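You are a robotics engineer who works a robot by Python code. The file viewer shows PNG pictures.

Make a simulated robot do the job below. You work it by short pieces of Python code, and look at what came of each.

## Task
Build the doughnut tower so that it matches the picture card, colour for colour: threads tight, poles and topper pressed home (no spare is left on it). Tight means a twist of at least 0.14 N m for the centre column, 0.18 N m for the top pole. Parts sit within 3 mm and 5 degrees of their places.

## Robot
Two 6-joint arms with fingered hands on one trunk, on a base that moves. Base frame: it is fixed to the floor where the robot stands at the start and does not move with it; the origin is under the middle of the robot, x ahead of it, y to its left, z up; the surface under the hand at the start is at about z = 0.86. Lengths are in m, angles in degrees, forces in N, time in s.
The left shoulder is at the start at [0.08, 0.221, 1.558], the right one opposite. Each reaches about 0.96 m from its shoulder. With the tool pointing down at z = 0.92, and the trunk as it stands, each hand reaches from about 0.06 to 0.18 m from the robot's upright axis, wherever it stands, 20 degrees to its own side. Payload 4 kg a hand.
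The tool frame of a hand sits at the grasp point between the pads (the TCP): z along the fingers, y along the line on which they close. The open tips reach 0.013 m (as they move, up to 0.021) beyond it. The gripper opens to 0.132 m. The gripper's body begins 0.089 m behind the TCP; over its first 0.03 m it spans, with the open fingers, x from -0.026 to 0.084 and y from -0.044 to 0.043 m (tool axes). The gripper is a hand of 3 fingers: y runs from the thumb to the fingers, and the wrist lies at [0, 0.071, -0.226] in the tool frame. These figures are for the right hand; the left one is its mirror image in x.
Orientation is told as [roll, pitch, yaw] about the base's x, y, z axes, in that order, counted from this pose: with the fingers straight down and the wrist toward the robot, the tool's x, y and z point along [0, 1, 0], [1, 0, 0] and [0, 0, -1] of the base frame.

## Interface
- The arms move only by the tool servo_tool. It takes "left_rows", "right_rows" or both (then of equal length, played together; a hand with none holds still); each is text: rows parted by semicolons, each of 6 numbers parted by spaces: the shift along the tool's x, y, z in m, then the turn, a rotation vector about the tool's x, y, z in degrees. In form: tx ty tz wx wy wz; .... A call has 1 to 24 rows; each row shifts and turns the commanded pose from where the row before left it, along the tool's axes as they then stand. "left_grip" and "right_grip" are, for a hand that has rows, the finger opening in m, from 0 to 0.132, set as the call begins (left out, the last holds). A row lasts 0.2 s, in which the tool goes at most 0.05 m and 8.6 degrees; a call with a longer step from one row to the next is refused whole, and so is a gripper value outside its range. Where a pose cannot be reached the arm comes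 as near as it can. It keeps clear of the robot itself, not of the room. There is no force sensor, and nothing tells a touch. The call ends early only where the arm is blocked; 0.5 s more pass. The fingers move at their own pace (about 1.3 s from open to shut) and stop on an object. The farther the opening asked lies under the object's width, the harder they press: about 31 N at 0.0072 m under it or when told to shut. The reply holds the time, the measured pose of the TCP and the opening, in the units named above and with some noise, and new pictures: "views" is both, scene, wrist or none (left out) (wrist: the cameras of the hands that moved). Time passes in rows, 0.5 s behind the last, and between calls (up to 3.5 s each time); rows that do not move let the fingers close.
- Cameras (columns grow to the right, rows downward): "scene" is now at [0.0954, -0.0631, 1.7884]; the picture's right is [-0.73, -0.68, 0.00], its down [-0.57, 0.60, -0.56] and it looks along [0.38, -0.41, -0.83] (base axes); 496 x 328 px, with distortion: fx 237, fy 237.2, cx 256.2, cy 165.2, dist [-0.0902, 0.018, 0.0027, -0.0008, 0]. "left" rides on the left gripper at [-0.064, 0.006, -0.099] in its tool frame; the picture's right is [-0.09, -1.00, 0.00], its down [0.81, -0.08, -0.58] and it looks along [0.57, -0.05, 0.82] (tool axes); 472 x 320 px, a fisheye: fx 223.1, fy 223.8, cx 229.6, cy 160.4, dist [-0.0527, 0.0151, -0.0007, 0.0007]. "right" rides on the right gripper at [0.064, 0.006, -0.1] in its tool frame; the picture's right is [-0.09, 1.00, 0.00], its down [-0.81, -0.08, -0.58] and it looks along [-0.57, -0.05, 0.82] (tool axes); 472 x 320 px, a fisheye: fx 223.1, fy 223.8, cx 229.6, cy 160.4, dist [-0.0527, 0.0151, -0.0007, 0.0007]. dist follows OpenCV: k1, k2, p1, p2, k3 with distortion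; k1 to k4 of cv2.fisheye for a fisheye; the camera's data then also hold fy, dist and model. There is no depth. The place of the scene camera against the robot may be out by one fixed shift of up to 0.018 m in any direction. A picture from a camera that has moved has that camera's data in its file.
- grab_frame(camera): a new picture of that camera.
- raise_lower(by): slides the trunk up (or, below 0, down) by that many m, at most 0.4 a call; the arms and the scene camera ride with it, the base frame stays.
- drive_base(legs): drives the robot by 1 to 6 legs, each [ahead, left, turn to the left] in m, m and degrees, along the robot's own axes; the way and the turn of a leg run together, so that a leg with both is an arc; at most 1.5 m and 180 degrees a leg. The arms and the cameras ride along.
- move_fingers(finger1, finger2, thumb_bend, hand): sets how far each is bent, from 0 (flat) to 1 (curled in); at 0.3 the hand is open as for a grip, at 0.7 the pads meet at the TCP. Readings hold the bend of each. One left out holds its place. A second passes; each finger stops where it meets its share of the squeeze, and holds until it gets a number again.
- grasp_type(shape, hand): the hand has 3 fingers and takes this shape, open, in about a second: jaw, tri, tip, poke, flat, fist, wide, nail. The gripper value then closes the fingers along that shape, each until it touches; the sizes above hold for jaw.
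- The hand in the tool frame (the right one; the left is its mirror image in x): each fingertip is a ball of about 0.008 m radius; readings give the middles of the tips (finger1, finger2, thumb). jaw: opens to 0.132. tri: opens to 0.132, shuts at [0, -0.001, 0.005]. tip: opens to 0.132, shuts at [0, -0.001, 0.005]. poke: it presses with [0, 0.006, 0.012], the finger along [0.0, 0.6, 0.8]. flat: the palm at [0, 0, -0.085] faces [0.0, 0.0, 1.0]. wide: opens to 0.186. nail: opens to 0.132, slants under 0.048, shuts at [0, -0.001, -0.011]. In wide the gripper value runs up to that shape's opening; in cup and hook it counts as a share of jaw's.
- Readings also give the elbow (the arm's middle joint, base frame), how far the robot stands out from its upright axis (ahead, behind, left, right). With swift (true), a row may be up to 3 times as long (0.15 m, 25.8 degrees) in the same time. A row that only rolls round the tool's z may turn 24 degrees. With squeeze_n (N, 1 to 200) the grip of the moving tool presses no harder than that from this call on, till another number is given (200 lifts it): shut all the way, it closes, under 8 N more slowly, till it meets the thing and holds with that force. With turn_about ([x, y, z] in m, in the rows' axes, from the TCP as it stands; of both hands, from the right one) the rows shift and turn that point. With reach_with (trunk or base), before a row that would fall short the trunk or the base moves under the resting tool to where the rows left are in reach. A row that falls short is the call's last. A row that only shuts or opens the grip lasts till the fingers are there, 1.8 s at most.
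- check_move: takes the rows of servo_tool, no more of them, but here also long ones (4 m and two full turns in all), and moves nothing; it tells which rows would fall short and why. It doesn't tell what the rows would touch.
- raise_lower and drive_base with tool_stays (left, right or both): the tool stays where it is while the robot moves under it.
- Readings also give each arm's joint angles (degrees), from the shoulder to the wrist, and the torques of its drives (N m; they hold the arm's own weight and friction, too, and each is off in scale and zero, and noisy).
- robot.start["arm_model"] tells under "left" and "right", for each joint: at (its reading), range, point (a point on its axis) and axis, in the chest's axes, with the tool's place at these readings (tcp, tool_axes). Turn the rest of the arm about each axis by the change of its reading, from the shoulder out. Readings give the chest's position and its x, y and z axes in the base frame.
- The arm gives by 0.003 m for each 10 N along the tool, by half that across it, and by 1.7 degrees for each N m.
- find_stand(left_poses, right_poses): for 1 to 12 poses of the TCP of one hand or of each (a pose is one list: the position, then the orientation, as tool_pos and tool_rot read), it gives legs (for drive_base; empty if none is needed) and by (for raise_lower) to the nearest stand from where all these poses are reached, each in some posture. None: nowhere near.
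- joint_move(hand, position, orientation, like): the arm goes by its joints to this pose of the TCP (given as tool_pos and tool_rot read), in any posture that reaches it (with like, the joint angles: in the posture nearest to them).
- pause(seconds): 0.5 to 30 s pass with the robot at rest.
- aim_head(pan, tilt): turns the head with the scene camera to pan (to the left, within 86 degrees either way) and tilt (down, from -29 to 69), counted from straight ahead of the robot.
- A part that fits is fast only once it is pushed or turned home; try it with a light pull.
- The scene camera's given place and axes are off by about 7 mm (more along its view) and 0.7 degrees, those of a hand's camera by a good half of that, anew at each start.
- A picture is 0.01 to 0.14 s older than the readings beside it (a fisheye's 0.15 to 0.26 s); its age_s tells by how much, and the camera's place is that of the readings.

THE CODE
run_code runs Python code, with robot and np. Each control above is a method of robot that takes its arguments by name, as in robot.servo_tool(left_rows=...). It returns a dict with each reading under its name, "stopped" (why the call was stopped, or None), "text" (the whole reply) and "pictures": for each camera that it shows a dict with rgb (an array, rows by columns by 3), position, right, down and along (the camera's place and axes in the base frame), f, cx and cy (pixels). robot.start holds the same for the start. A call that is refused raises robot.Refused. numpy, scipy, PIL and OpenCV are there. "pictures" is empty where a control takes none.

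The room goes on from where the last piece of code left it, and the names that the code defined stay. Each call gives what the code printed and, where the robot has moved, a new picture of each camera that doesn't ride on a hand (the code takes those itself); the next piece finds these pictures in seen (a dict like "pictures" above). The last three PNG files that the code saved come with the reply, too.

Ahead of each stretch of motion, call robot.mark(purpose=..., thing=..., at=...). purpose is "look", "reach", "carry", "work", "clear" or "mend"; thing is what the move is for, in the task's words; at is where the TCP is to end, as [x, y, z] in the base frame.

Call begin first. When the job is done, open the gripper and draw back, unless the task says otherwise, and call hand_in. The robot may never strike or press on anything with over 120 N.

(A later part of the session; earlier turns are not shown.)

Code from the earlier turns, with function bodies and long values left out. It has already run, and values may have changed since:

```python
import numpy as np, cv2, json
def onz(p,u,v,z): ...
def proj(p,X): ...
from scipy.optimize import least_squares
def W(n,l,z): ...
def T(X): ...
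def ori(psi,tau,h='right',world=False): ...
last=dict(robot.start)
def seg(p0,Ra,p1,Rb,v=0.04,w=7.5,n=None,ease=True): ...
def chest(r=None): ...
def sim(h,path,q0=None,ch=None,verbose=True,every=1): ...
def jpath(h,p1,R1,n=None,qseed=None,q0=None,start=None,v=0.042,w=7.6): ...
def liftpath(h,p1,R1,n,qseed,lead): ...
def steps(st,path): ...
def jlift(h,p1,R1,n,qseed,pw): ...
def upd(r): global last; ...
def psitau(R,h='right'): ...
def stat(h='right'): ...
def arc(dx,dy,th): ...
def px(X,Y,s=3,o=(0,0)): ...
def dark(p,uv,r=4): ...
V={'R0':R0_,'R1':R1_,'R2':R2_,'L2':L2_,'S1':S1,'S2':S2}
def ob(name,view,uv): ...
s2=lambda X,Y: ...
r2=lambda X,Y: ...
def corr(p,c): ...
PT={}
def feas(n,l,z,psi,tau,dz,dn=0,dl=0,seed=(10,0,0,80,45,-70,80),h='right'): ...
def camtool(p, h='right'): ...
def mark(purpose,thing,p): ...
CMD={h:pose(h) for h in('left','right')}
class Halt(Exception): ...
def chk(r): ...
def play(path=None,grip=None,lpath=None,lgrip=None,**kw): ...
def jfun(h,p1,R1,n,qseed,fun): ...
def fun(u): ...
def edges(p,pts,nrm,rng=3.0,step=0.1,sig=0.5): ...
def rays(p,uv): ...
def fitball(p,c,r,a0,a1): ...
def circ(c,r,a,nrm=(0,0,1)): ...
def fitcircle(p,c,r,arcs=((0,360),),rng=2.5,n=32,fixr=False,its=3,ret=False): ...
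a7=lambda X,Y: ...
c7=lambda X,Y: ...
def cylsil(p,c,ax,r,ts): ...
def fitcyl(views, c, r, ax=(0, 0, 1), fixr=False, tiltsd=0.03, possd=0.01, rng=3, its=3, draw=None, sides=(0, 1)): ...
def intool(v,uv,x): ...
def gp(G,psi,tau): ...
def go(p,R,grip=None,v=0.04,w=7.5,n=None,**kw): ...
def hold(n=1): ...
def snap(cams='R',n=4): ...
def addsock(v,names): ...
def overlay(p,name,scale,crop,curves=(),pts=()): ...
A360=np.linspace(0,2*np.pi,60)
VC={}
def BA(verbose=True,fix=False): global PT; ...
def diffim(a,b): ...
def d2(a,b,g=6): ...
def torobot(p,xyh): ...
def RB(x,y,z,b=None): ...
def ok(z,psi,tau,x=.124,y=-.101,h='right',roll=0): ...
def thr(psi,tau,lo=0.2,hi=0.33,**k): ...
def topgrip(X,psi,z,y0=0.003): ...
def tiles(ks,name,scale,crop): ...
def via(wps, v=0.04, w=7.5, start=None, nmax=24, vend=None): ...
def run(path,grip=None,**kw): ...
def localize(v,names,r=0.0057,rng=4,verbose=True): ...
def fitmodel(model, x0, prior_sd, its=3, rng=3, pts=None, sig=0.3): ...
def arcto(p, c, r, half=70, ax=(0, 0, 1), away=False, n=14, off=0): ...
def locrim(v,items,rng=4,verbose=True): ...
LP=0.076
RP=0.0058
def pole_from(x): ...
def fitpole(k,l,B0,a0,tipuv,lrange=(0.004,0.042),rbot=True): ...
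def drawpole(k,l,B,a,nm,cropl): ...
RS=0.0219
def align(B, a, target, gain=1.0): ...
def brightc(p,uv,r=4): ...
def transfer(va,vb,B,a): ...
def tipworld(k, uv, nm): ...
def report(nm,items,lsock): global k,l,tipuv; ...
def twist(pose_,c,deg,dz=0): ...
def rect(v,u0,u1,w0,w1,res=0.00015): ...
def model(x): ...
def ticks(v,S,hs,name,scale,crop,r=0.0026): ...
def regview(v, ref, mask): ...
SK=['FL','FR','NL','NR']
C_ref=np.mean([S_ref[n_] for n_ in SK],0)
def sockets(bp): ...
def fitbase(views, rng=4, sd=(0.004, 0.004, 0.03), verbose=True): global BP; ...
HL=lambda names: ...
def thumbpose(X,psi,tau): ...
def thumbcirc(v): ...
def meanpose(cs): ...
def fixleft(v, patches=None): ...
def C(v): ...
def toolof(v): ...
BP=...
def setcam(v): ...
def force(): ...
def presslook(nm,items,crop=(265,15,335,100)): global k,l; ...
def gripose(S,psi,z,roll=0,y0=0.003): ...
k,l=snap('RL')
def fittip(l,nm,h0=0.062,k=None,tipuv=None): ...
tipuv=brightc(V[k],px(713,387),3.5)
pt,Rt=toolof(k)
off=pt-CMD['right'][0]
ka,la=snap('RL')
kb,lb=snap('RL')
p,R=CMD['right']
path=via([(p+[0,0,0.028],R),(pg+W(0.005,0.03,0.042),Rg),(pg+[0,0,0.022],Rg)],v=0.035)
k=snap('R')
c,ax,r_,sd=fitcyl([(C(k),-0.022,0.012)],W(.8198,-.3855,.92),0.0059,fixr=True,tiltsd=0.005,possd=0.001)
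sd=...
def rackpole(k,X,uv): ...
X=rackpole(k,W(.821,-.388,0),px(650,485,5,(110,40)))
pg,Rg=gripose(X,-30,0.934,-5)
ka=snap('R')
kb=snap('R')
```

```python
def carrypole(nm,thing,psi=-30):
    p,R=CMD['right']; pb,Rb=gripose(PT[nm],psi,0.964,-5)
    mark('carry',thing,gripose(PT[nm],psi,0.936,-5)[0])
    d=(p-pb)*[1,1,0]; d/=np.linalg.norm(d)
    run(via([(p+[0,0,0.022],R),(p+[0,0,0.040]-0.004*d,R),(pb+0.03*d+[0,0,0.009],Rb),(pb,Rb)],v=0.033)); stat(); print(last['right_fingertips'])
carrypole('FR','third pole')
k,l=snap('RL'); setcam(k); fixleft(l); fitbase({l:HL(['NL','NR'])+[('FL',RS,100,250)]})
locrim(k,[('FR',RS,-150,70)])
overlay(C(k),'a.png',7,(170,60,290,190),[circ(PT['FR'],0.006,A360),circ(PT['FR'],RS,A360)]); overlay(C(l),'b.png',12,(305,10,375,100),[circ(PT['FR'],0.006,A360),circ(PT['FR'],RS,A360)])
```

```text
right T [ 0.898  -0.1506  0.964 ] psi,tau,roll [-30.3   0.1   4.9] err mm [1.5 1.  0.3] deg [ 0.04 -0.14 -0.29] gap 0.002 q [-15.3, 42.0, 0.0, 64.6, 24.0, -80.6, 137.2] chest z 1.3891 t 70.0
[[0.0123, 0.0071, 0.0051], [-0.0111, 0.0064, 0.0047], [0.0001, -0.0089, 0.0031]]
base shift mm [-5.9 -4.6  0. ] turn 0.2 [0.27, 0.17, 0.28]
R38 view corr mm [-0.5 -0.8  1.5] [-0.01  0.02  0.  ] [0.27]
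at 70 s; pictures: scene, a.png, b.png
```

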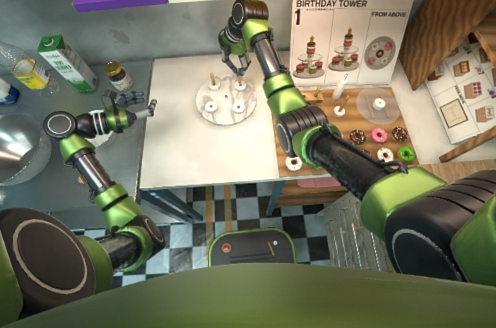

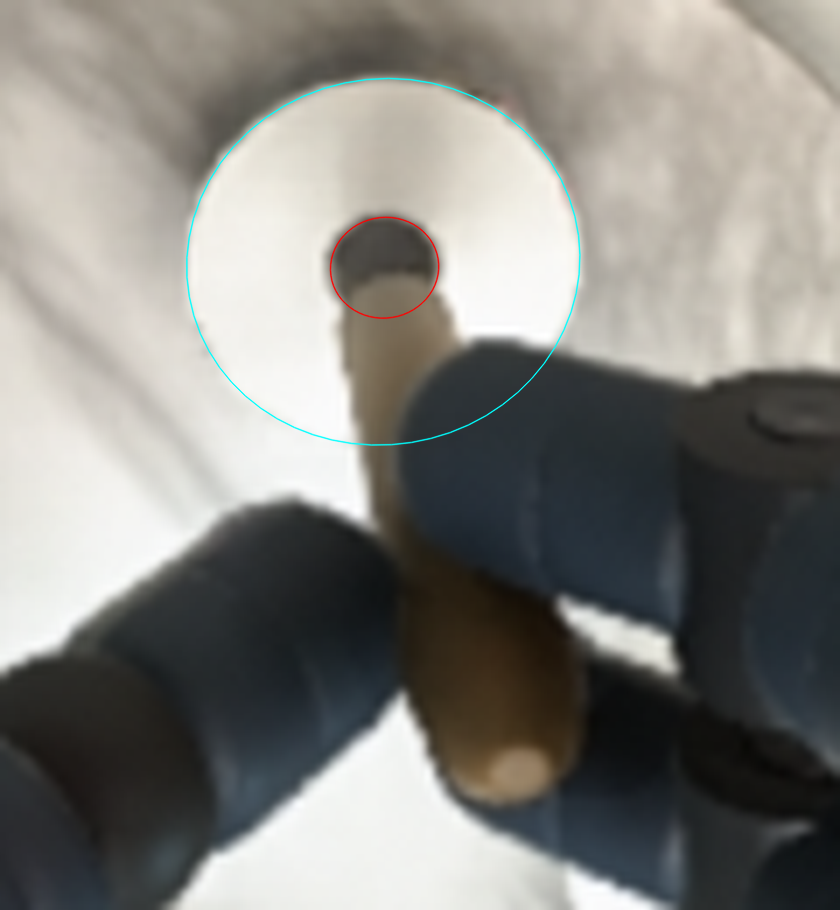

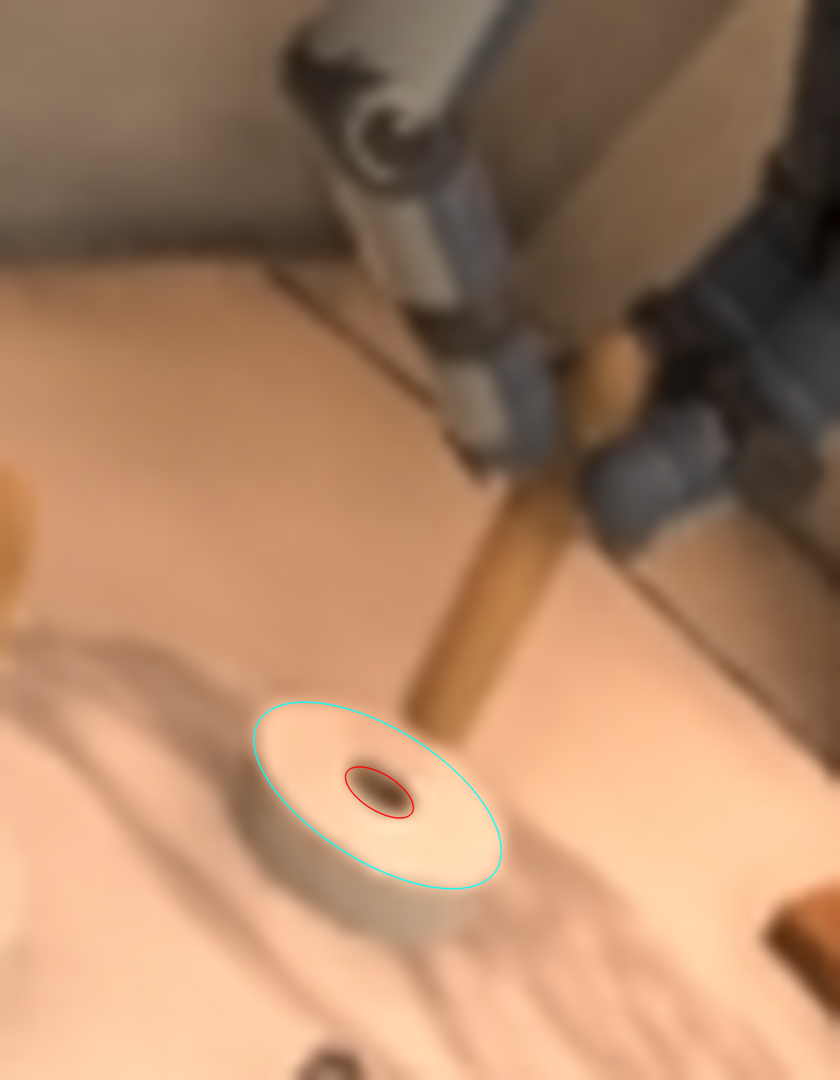

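```python
def fitpole2(k,l,nm,tip0,h0=0.013,useleft=True):
    pk,pl_=C(k),C(l); uv=brightc(V[k],tip0,4.5); pt,Rt=toolof(k)
    def model(x):
        B,a=pole_from(x); sil=cylsil(pk,B,a,RP,np.linspace(0.002,0.035,12))
        left=sil[int(np.argmin([proj(pk,s)[:,0].mean() for s in sil]))]
        o=[(pk,arcto(pk,B,RP-0.0002,85,a)),(pk,left)]
        if useleft: o+=[(pl_,X) for X in cylsil(pl_,B+[x[6],x[7],0],a,RP+x[5],np.linspace(0.004,0.04,12))]+[(pl_,arcto(pl_,B+[x[6],x[7],0],RP+x[5],45,a))]
        return o
    pts=lambda x:[(pk,pole_from(x)[0]+LP*pole_from(x)[1],uv,0.3)]
    B0_=pt+Rt@np.array([0,0.003,0.004]); B0_[2]=pt[2]-0.0615
    x,res,E=fitmodel(model,np.r_[B0_,0,0,0,0,0],[.004,.004,.001,.05,.05,.0005,.0007,.0007],pts=pts,rng=4,its=4)
    B,a=pole_from(x); print('foot - socket',(T(B-PT[nm])*1000).round(1),'tilt',np.degrees(T(a)[:2]).round(1),res,'left off',(x[6:]*1000).round(1),'tip res',(proj(pk,B+LP*a)[0]-uv).round(1))
    return B,a,uv
B,a,tipuv=fitpole2(k,l,'FR',px(518,770,7,(170,60)))
drawpole(k,l,B,a,'FR',(305,10,375,100))
```

```text
foot - socket [-0.7  0.3 16.2] tilt [-0.1 -1.4] [0.67, 0.19, 0.1, 0.07, 0.07] left off [-1.9 -0.9] tip res [0.2 0. ]
at 70 s; pictures: a.png, b.png
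```

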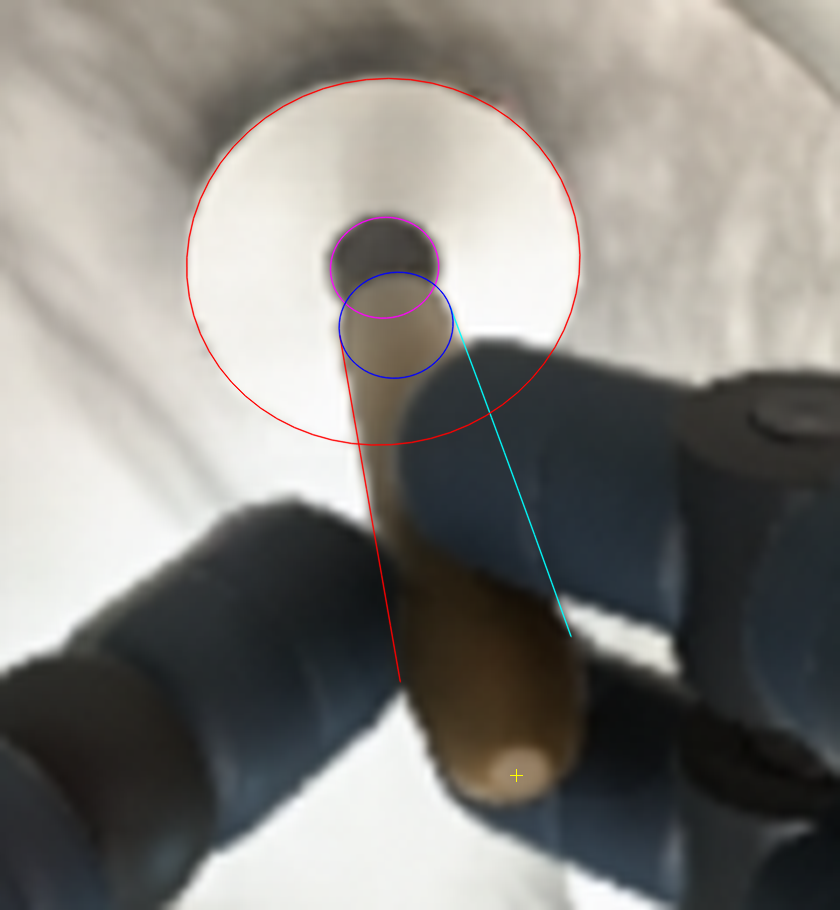

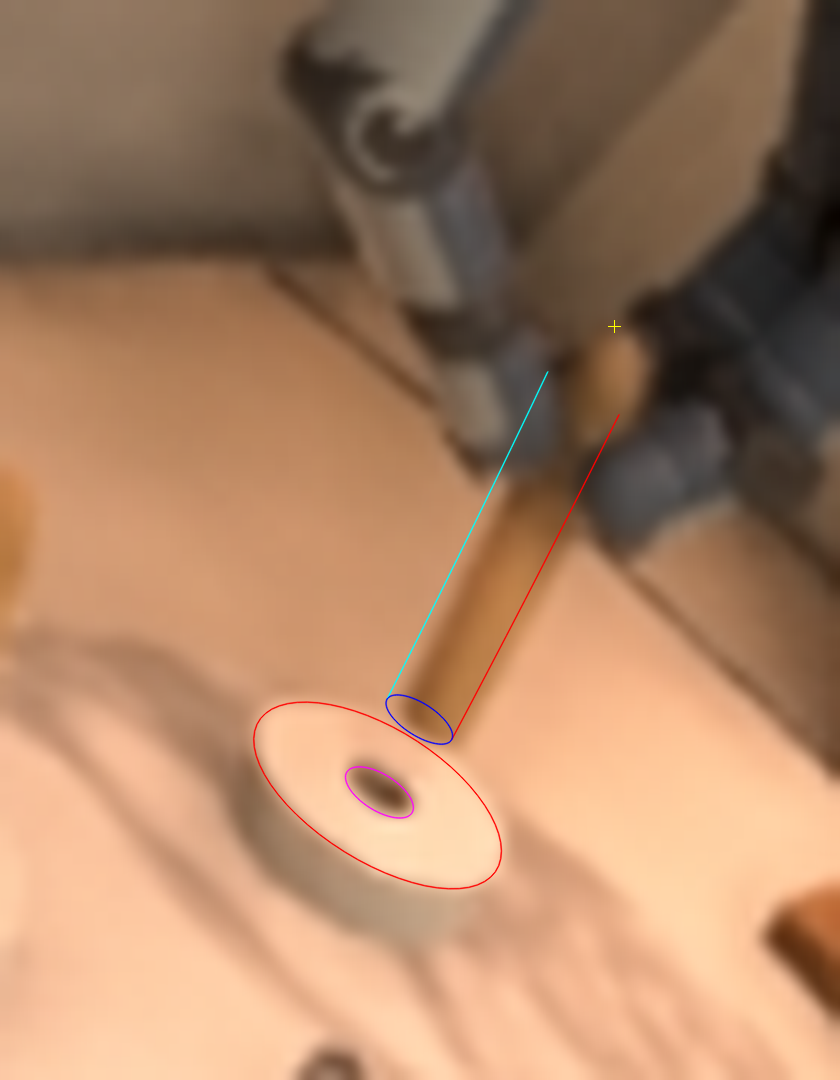

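```python
kref=k; B0,a0=B.copy(),a.copy()
B_=B+W(-0.0006,-0.0004,0)
p1,R1=align(B_,a,PT['FR']+[0,0,0.002])
path=seg(*CMD['right'],p1,R1,n=2)+[(p1+[0,0,-z],R1) for z in(0.002,0.006,0.010)]
play(path); stat(); print(last['right_fingertips'])
TQ0=np.array(last['right_joint torques'])
def report(nm,items):
    global tipuv,k,l
    k,l=snap('RL'); fixleft(l); locrim(k,items,verbose=False,rng=5)
    tipuv=brightc(V[k],tipuv,4.5); B,a=transfer(kref,k,B0,a0)
    print(k,'unslipped foot mm',(T(B-PT[nm])*1000).round(1),'tip px',tipuv.round(1),'tip on axis',(T(tipworld(k,tipuv,nm)-PT[nm])*1000).round(1),'F',np.round(force(),1))
    return B,a
print(tipuv)
B,a=report('FR',[('FR',RS,-150,90)])
drawpole(k,l,B,a,'FR',(305,10,375,100))
```

```text
right T [ 0.8994 -0.1483  0.9425] psi,tau,roll [-30.2   1.    5.9] err mm [1.6 1.7 3.1] deg [ 0.14 -0.5  -0.1 ] gap 0.0011 q [-16.0, 41.9, 0.0, 61.1, 22.6, -77.3, 136.1] chest z 1.3891 t 71.4
[[0.0117, 0.0039, 0.0037], [-0.0121, 0.0055, 0.0038], [0.0002, -0.0058, 0.0014]]
[242.9659 170.3195]
R39 unslipped foot mm [ 1.7  2.5 -4. ] tip px [249.5 178.6] tip on axis [ 0.4  1.1 78.2] F [0. 0.]
at 71 s; pictures: scene, a.png, b.png
```

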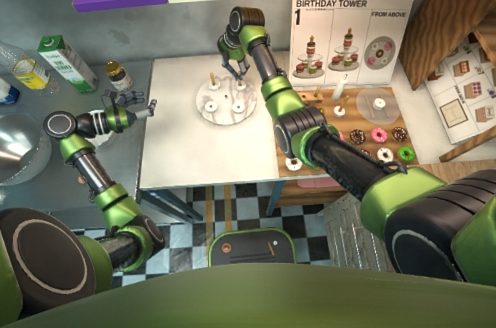

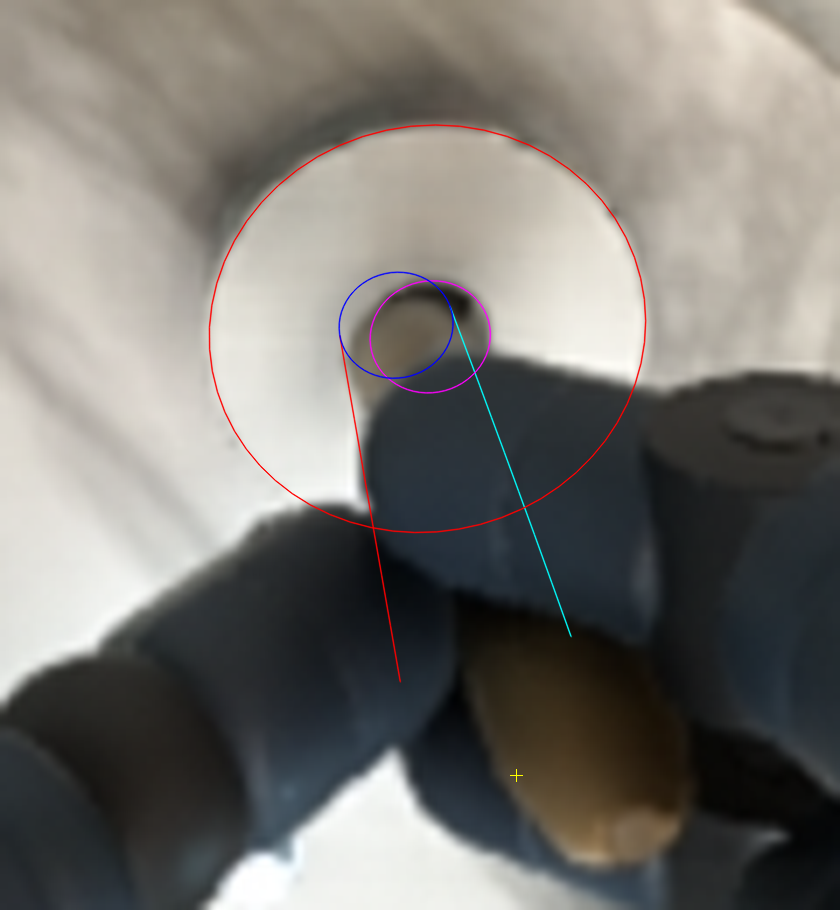

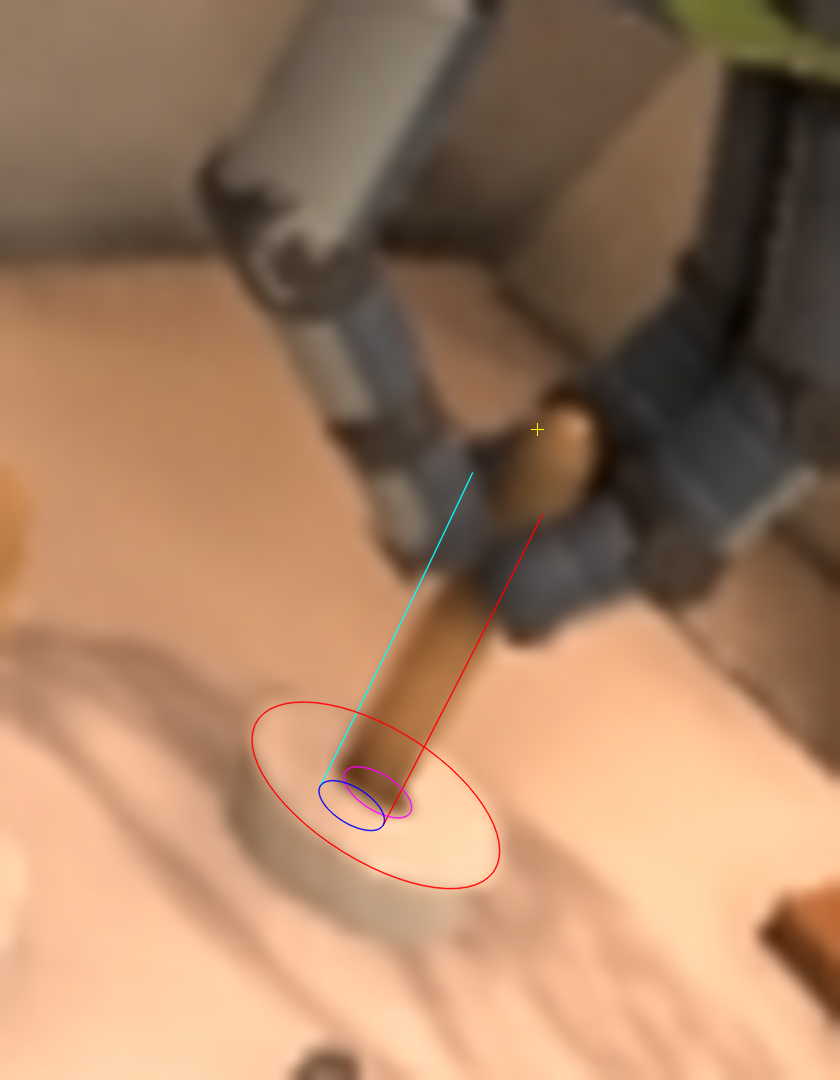

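```python
p,R=CMD['right']
mark('mend','third pole',p)
go(p+W(-0.0003,-0.0005,0.009),R,n=2); stat(); print(last['right_fingertips'])
k,l=snap('RL'); setcam(k); fixleft(l); locrim(k,[('FR',RS,-150,90)],rng=5)
overlay(C(k),'a.png',7,(170,60,290,190),[circ(PT['FR'],0.006,A360),circ(PT['FR'],RS,A360)]); overlay(C(l),'b.png',12,(305,10,375,100),[circ(PT['FR'],0.006,A360),circ(PT['FR'],RS,A360)])
```

```text
right T [ 0.8974 -0.1503  0.9488] psi,tau,roll [-30.3   1.    5.9] err mm [-0.1  0.2  0.4] deg [ 0.14 -0.5  -0.2 ] gap 0.001 q [-16.0, 41.8, 0.0, 62.4, 22.5, -78.4, 136.5] chest z 1.3891 t 72.3
[[0.0117, 0.0039, 0.0037], [-0.0114, 0.0048, 0.0042], [0.0002, -0.0058, 0.0014]]
R40 view corr mm [ 0.6  1.  -0.1] [ 0.   -0.03 -0.01] [0.52]
at 72 s; pictures: scene, a.png, b.png
```

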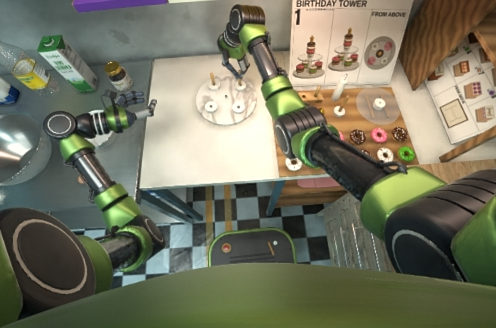

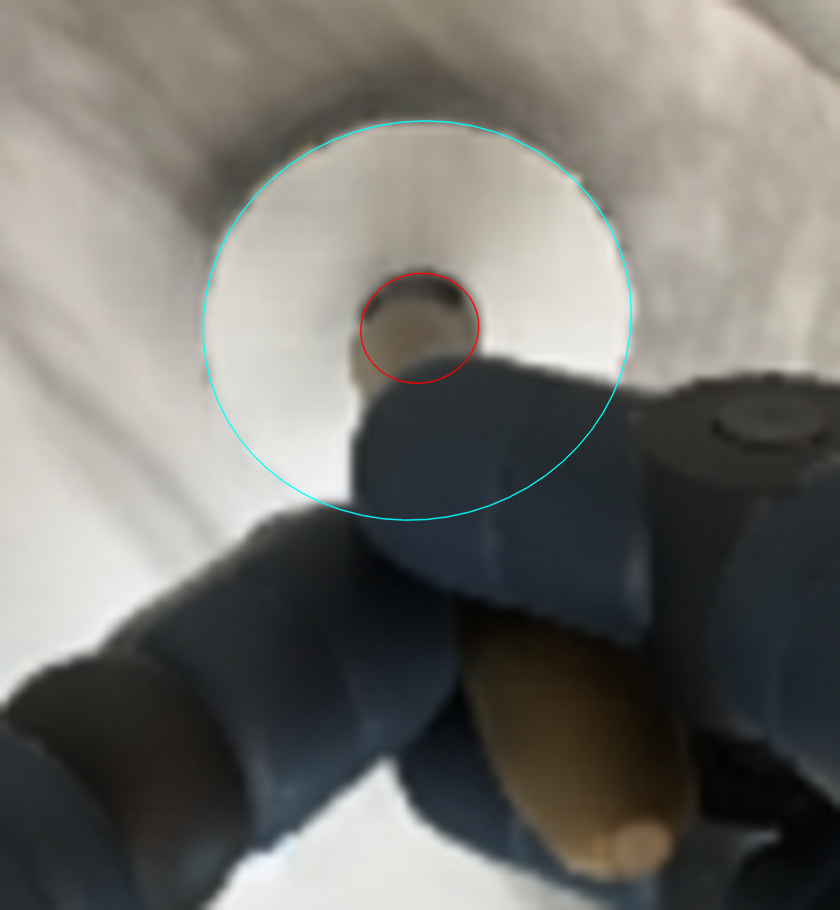

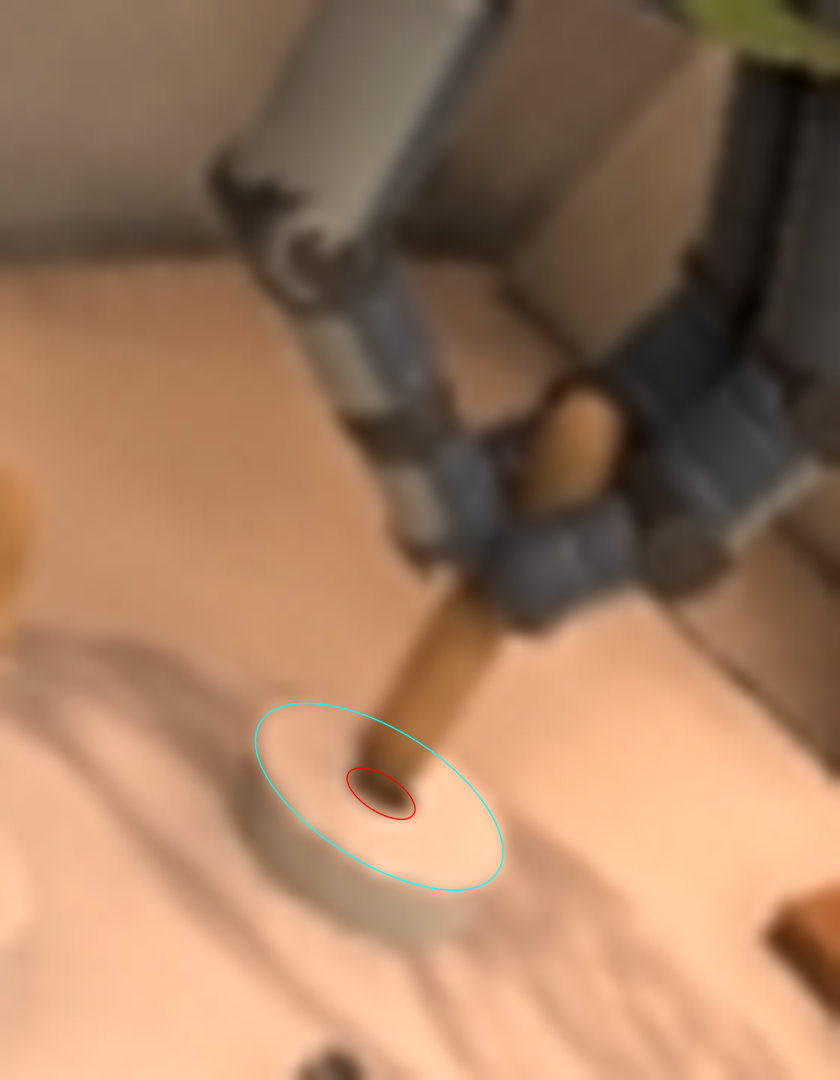

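```python
def fitpole3(k,l,nm,foot0,tip0,h0,useleft=True):
    pk,pl_=C(k),C(l); uv=brightc(V[k],tip0,4.5)
    B0_=onz(pk,*foot0,PT[nm][2]+h0); t=onz(pk,*uv,B0_[2]+LP*0.995); a0_=(t-B0_)/(t-B0_)[2]
    def model(x):
        B,a=pole_from(x); o=[(pk,arcto(pk,B,RP-0.0002,75,a,off=-15))]
        if useleft: o+=[(pl_,X) for X in cylsil(pl_,B+[x[6],x[7],0],a,RP+x[5],np.linspace(0.006,0.036,12))]
        return o
    pts=lambda x:[(pk,pole_from(x)[0]+LP*pole_from(x)[1],uv,0.3),(pk,pole_from(x)[0],np.array(foot0),0.5)]
    x,res,E=fitmodel(model,np.r_[B0_,a0_[:2],0,0,0],[.004,.004,.001,.05,.05,.0005,.001,.001],pts=pts,rng=1.5,its=3)
    B,a=pole_from(x); print('foot - socket',(T(B-PT[nm])*1000).round(1),'tilt',np.degrees(T(a)[:2]).round(1),res,'left off',(x[6:]*1000).round(1),'tip res',(proj(pk,B+LP*a)[0]-uv).round(1))
    return B,a,uv
B,a,tipuv=fitpole3(k,l,'FR',px(411,349,7,(170,60)),px(641,848,7,(170,60)),0.005)
drawpole(k,l,B,a,'FR',(305,10,375,100))
```

```text
foot - socket [0.8 1.6 4.7] tilt [-3.4 -1.9] [0.73, 0.35, 0.2] left off [-0. -0.] tip res [0. 0.]
at 72 s; pictures: a.png, b.png
```

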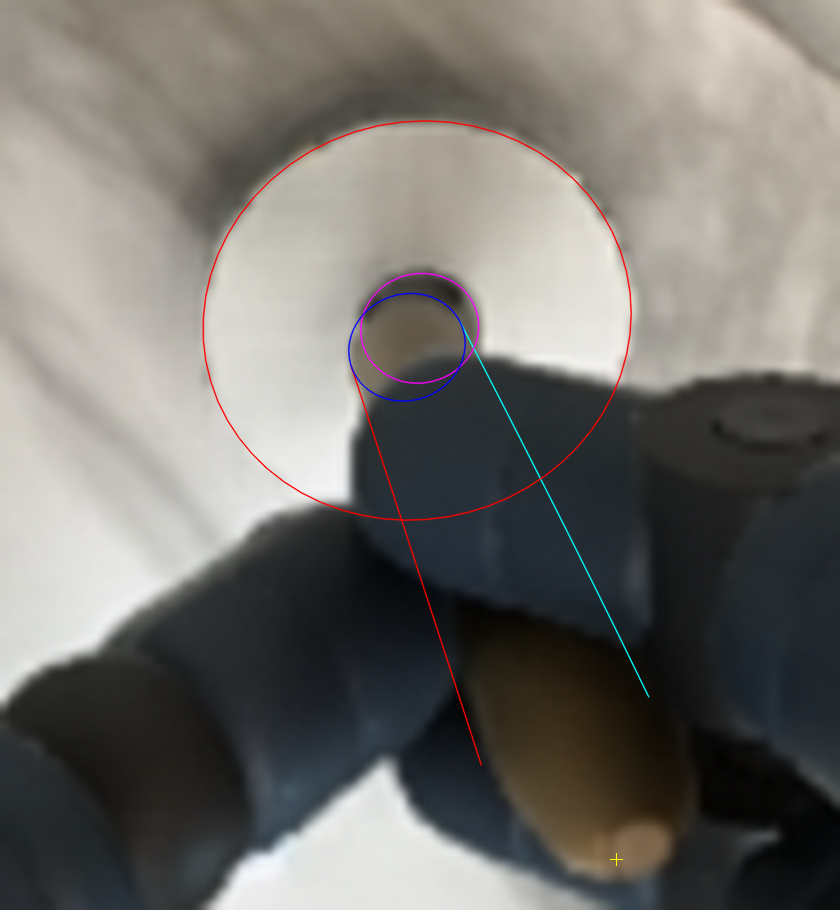

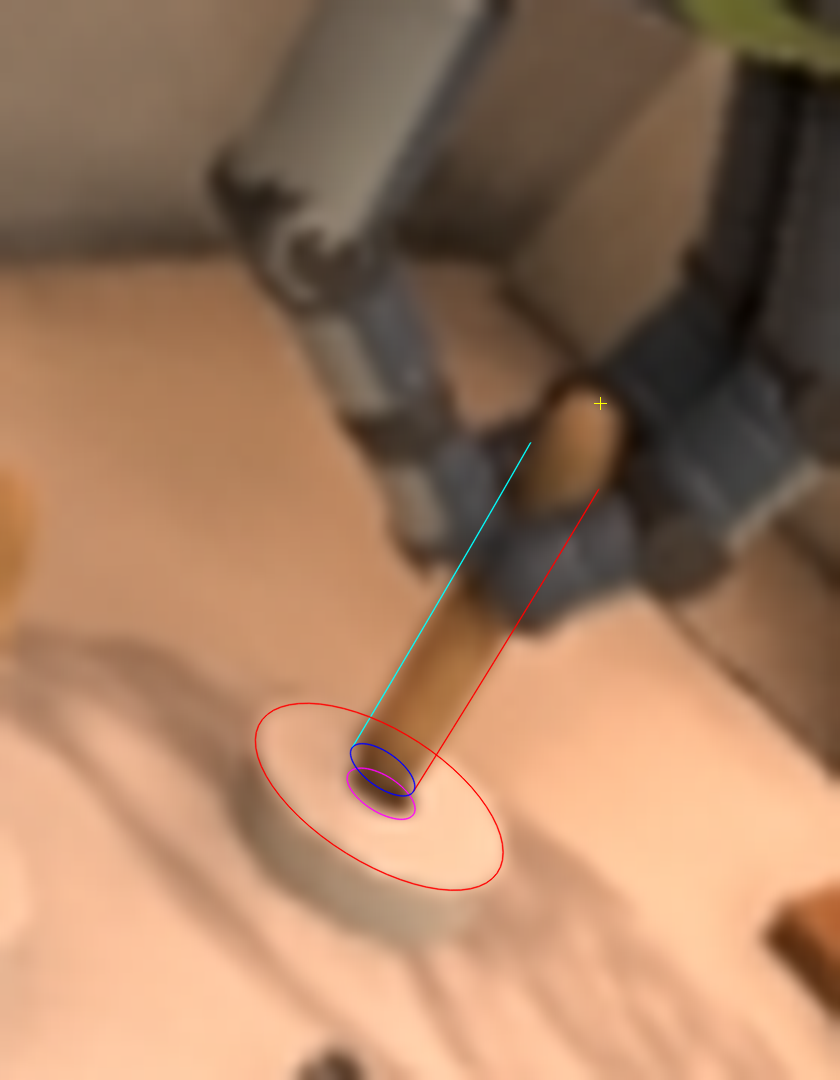

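```python
tipuv=np.array(px(641,848,7,(170,60)))
t=onz(C(k),*tipuv,B[2]+LP*0.996); a=(t-B)/np.linalg.norm(t-B); print(np.degrees(T(a)[:2]))
kref=k; B0,a0=B.copy(),a.copy()
p1,R1=align(B,a,PT['FR']+[0,0,0.003])
mark('carry','third pole',p1-[0,0,0.016])
go(p1,R1,n=2); stat()
def report(nm,items,sc=False):
    global k,l
    k,l=snap('RL'); fixleft(l)
    if sc: setcam(k)
    locrim(k,items,verbose=False,rng=5)
    B,a=transfer(kref,k,B0,a0)
    print(k,'unslipped foot mm',(T(B-PT[nm])*1000).round(1),'tilt',np.degrees(T(a)[:2]).round(1),'F',np.round(force(),1))
    return B,a
TQ0=np.array(last['right_joint torques'])
B,a=report('FR',[('FR',RS,-150,90)],True)
drawpole(k,l,B,a,'FR',(305,10,375,100))
```

```text
[-3.6838 -3.0717]
right T [ 0.9011 -0.1482  0.9454] psi,tau,roll [-30.2  -0.9  10.8] err mm [ 0.9  0.9 -0.9] deg [-0.09 -0.11 -0.36] gap 0.001 q [-16.7, 46.4, 0.0, 54.1, 20.4, -79.3, 137.3] chest z 1.3891 t 73.3
R41 unslipped foot mm [-1.3  0.2  4.1] tilt [ 0. -0.] F [0. 0.]
at 73 s; pictures: scene, a.png, b.png
```

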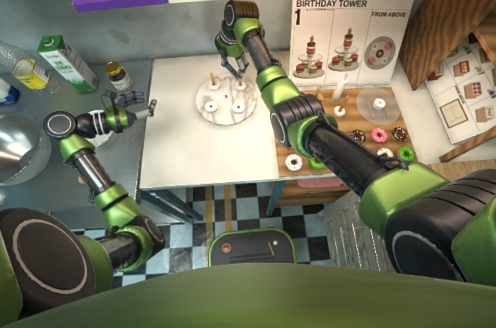

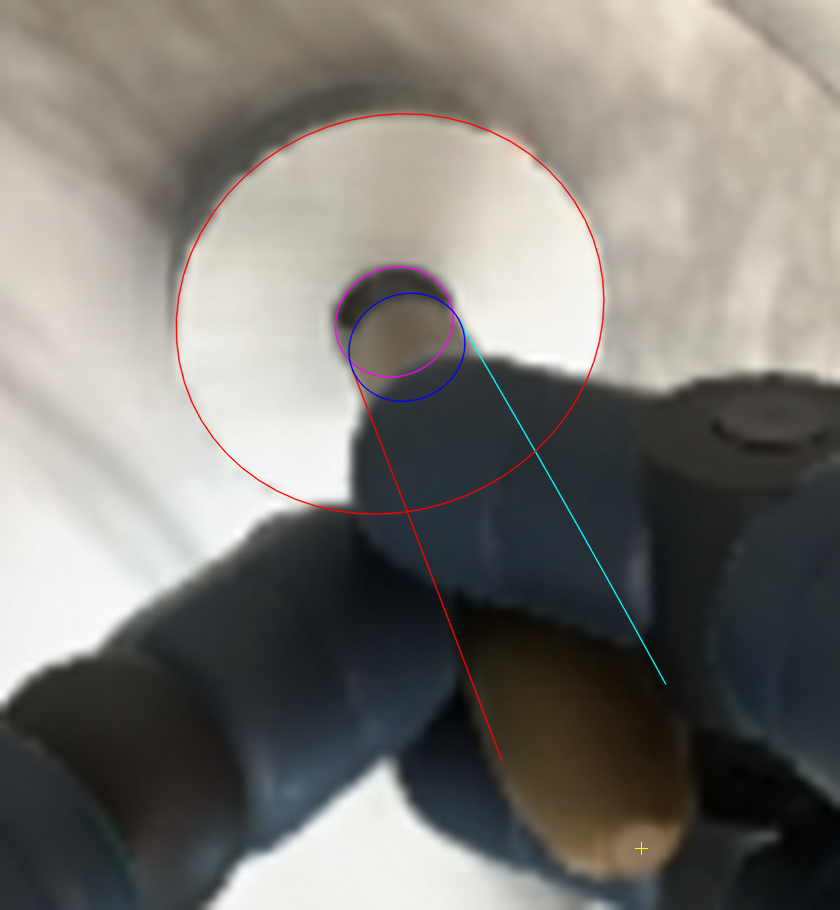

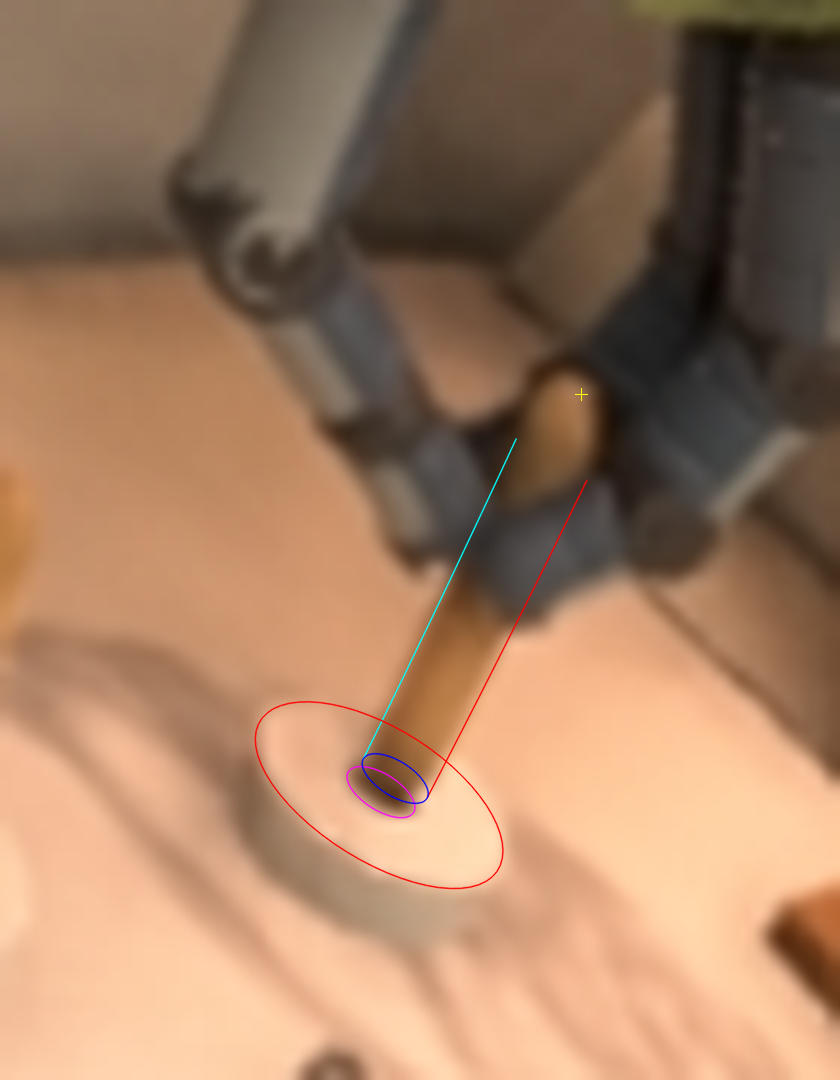

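```python
p,R=CMD['right']; p=p+W(0.0007,0,0)
play([(p+[0,0,-z],R) for z in(0.002,0.005,0.008,0.010)]); stat(); print(last['right_fingertips'])
B,a=report('FR',[('FR',RS,-150,90)],True)
drawpole(k,l,B,a,'FR',(305,10,375,100))
```

```text
right T [ 0.9019 -0.1478  0.937 ] psi,tau,roll [-30.2  -0.9  10.8] err mm [1.  1.4 0.7] deg [-0.09 -0.11 -0.36] gap 0.001 q [-16.7, 46.5, 0.0, 52.3, 20.5, -77.7, 136.7] chest z 1.3891 t 74.6
[[0.0117, 0.0039, 0.0037], [-0.0114, 0.0048, 0.0042], [0.0002, -0.0058, 0.0014]]
R42 unslipped foot mm [ 0.2  0.2 -4.4] tilt [0. 0.] F [ 1.1 -0.4]
at 75 s; pictures: scene, a.png, b.png
```

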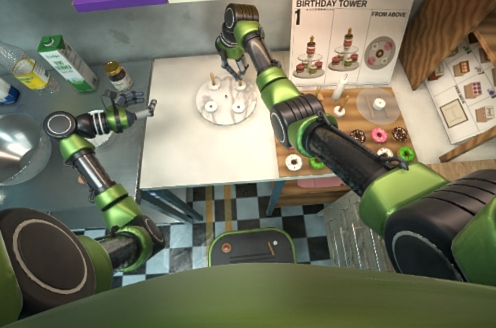

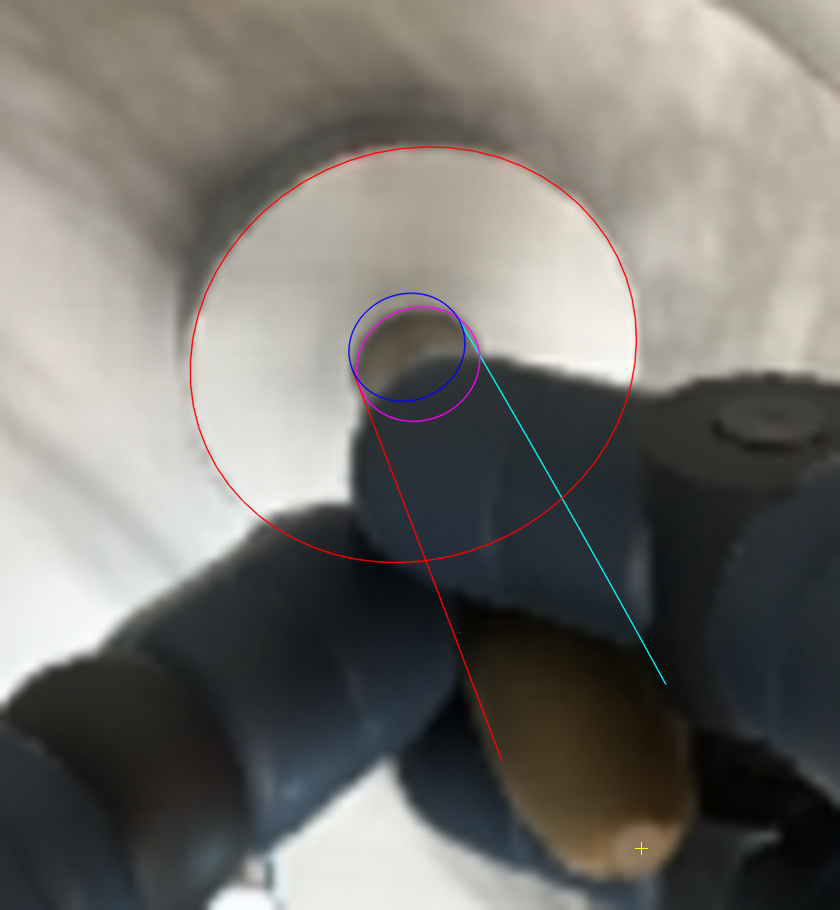

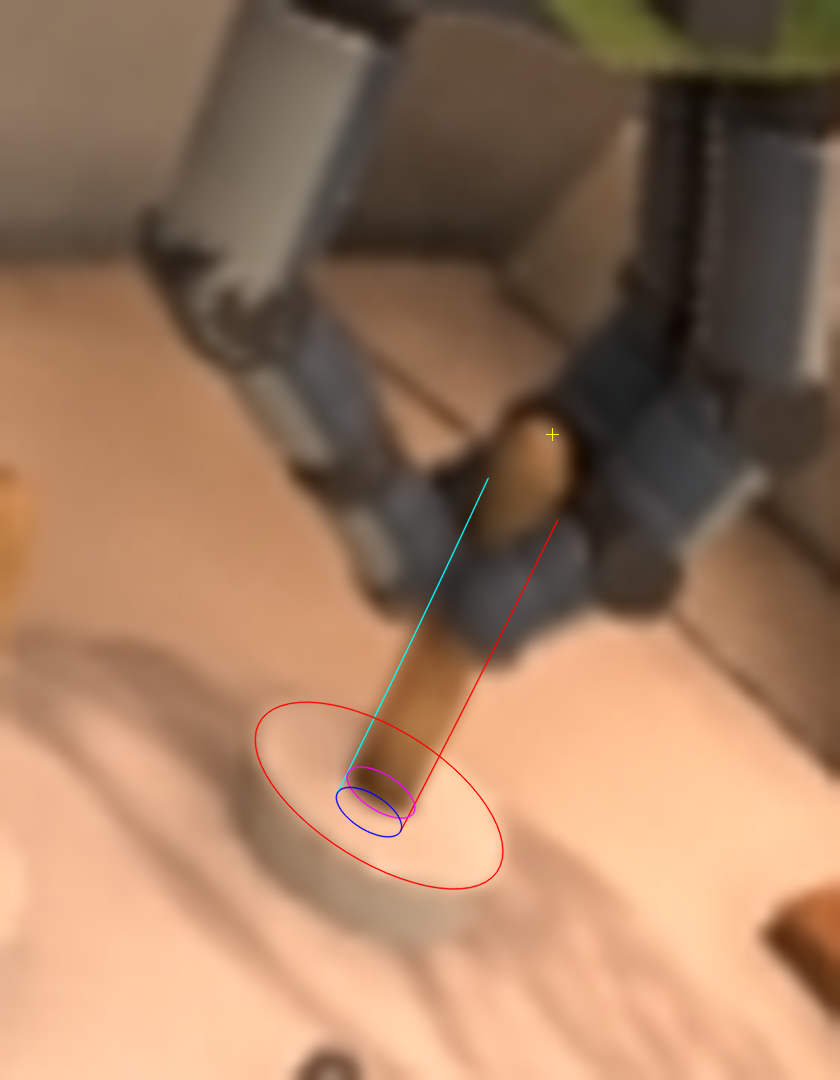

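```python
p,R=CMD['right']
play([(p+[0,0,-z],R) for z in(0.003,0.007,0.010)]); stat(); print(force())
play(hold(),0.036); TH=np.array([0,-0.0262,0.004]); print(last['right_fingertips'])
ka,la=snap('RL'); fixleft(la); fitbase({la:HL(['NL','NR'])+[('FL',RS,100,250),('FR',RS,110,250)]}); fittip(la,'FR')
p,R=CMD['right']
pt,Rt=thumbpose(PT['FR']+[0,0,0.064+0.009+0.004],-30,8)
mark('work','third pole',pt-[0,0,0.008])
run(via([(p+[0,0,0.044]+0.006*R[:,1],ori(-30,3)),(pt,Rt)],v=0.02)); stat()
TQ0=np.array(last['right_joint torques'])
def thumblook(nm,items,crop,sc=True):
    global k,l
    k,l=snap('RL'); fixleft(l)
    if sc: setcam(k)
    locrim(k,items,rng=5,verbose=False)
    pt,Rt=toolof(k); tp=np.array(last['right_fingertips'][2]); X=pt+Rt@tp
    print(k,'F',np.round(force(),1),'thumb',tp,'thumb centre - socket',(T(X-PT[nm])*1000).round(1))
    overlay(C(k),'a.png',5,(90,70,270,220),[circ(PT[nm]+[0,0,h],0.0026,A360) for h in(0.056,0.063)]+[circ(PT[nm],RS,A360),circ(X,0.009,A360,X-C(k)['position'])])
    overlay(C(l),'b.png',9,crop,[circ(PT[nm]+[0,0,h],0.0026,A360) for h in(0.056,0.063)]+[circ(PT[nm],RS,A360),circ(X,0.009,A360,X-C(l)['position'])])
    return X-PT[nm]
d=thumblook('FR',[('FR',RS,-150,50)],(305,10,375,100))
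```

```text
right T [ 0.9005 -0.1484  0.9266] psi,tau,roll [-30.2  -0.8  10.8] err mm [-0.4  0.8  0.3] deg [-0.14 -0.2  -0.34] gap 0.001 q [-16.7, 46.4, 0.0, 50.9, 20.6, -76.3, 136.1] chest z 1.3893 t 75.6
(np.float64(3.369553888111666), np.float64(2.3928304636013156))
[[0.0116, 0.0301, 0.0046], [-0.0114, 0.0282, 0.0042], [0.0001, -0.0268, 0.0035]]
base shift mm [-2.5 -1.8  0. ] turn 0.15 [1.35, 1.59, 1.12, 1.16]
L43 FR tip h 57.4 tilt [0.5 0.4] [1.23, 0.82, 0.76]
right T [ 0.8853 -0.172   0.9691] psi,tau,roll [-30.4   8.    0. ] err mm [ 0.6  2.  -1.2] deg [-0.  -0.  -0.4] gap 0.0364 q [-14.5, 32.8, 0.0, 80.3, 22.7, -78.9, 134.4] chest z 1.3895 t 78.7
R44 F [0. 0.] thumb [ 0.0001 -0.0268  0.0035] thumb centre - socket [ 0.1  0.6 79. ]
at 79 s; pictures: scene, a.png, b.png
```

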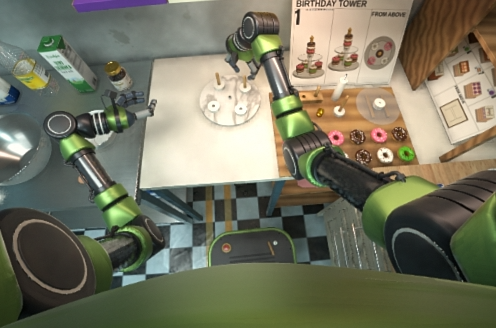

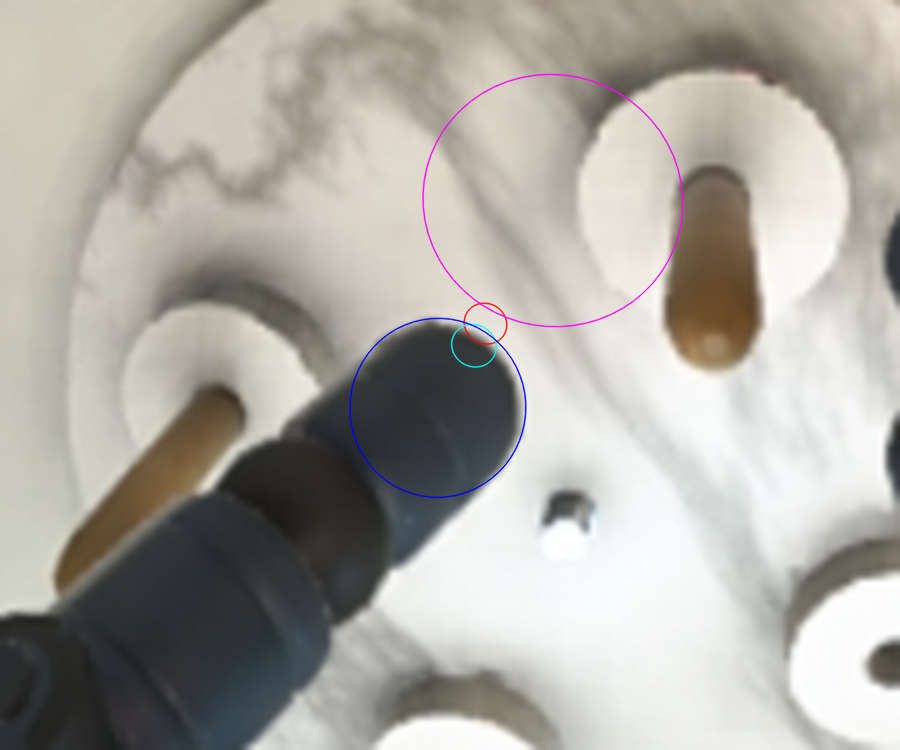

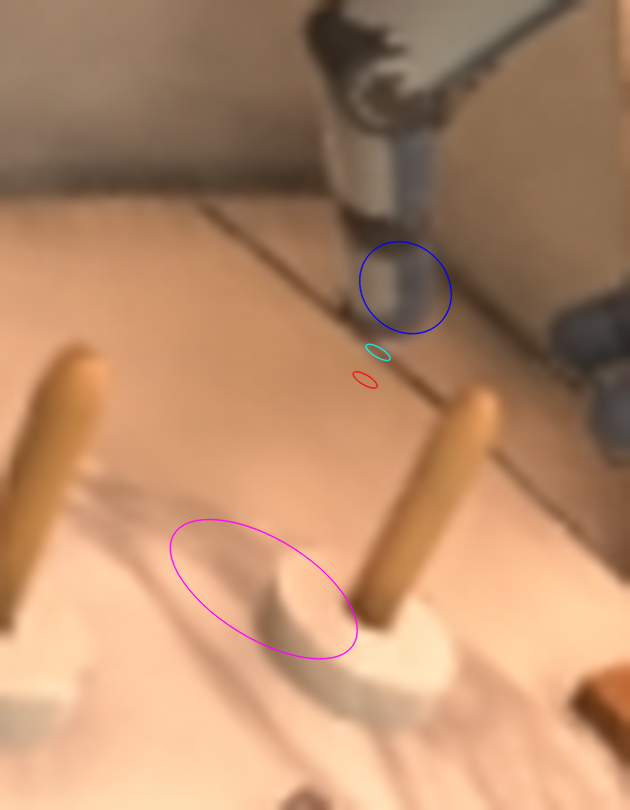

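```python
VC.pop(k,None)
def initbase(v,d):
    global BP
    Xs={n_:onz(C(v),*uv,C_ref[2]) for n_,uv in d.items()}
    BP=least_squares(lambda x:np.concatenate([(sockets(x)[n_]-X)[:2] for n_,X in Xs.items()]),BP).x; PT.update(sockets(BP))
o5=(90,70)
initbase(k,{'FR':px(714,196,5,o5),'FL':px(222,398,5,o5),'NR':px(891,663,5,o5)})
fitbase({l:HL(['NL','NR'])+[('FL',RS,100,250),('FR',RS,110,250)]})
print({n_:T(PT[n_]) for n_ in SK})
fittip(l,'FR'); fittip(l,'FL')
locrim(k,[('FR',RS,-150,90),('FL',RS,-100,60),('NR',.006,0,360)])
overlay(C(l),'b.png',6,(250,10,410,180),[circ(PT[n_],RS,A360) for n_ in SK]); tiles(['L42','L43'],'a.png',4,(250,10,410,180))
```

```text
base shift mm [-10.4 -18.3   0. ] turn -6.19 [0.21, 0.23, 0.5, 0.36]
{'FL': array([ 0.9067, -0.0753,  0.8892]), 'FR': array([ 0.8839, -0.1726,  0.8893]), 'NL': array([ 0.8091, -0.0529,  0.889 ]), 'NR': array([ 0.7863, -0.1502,  0.889 ])}
L44 FR tip h 63.0 tilt [-0.6 -0.2] [0.36, 0.16, 0.38]
L44 FL tip h 63.2 tilt [0.3 0.2] [0.16, 0.07, 0.55]
R44 view corr mm [ 0.8  1.3 -1.1] [0.01 0.   0.05] [0.33, 0.27, 0.15]
at 79 s; pictures: b.png, a.png
```

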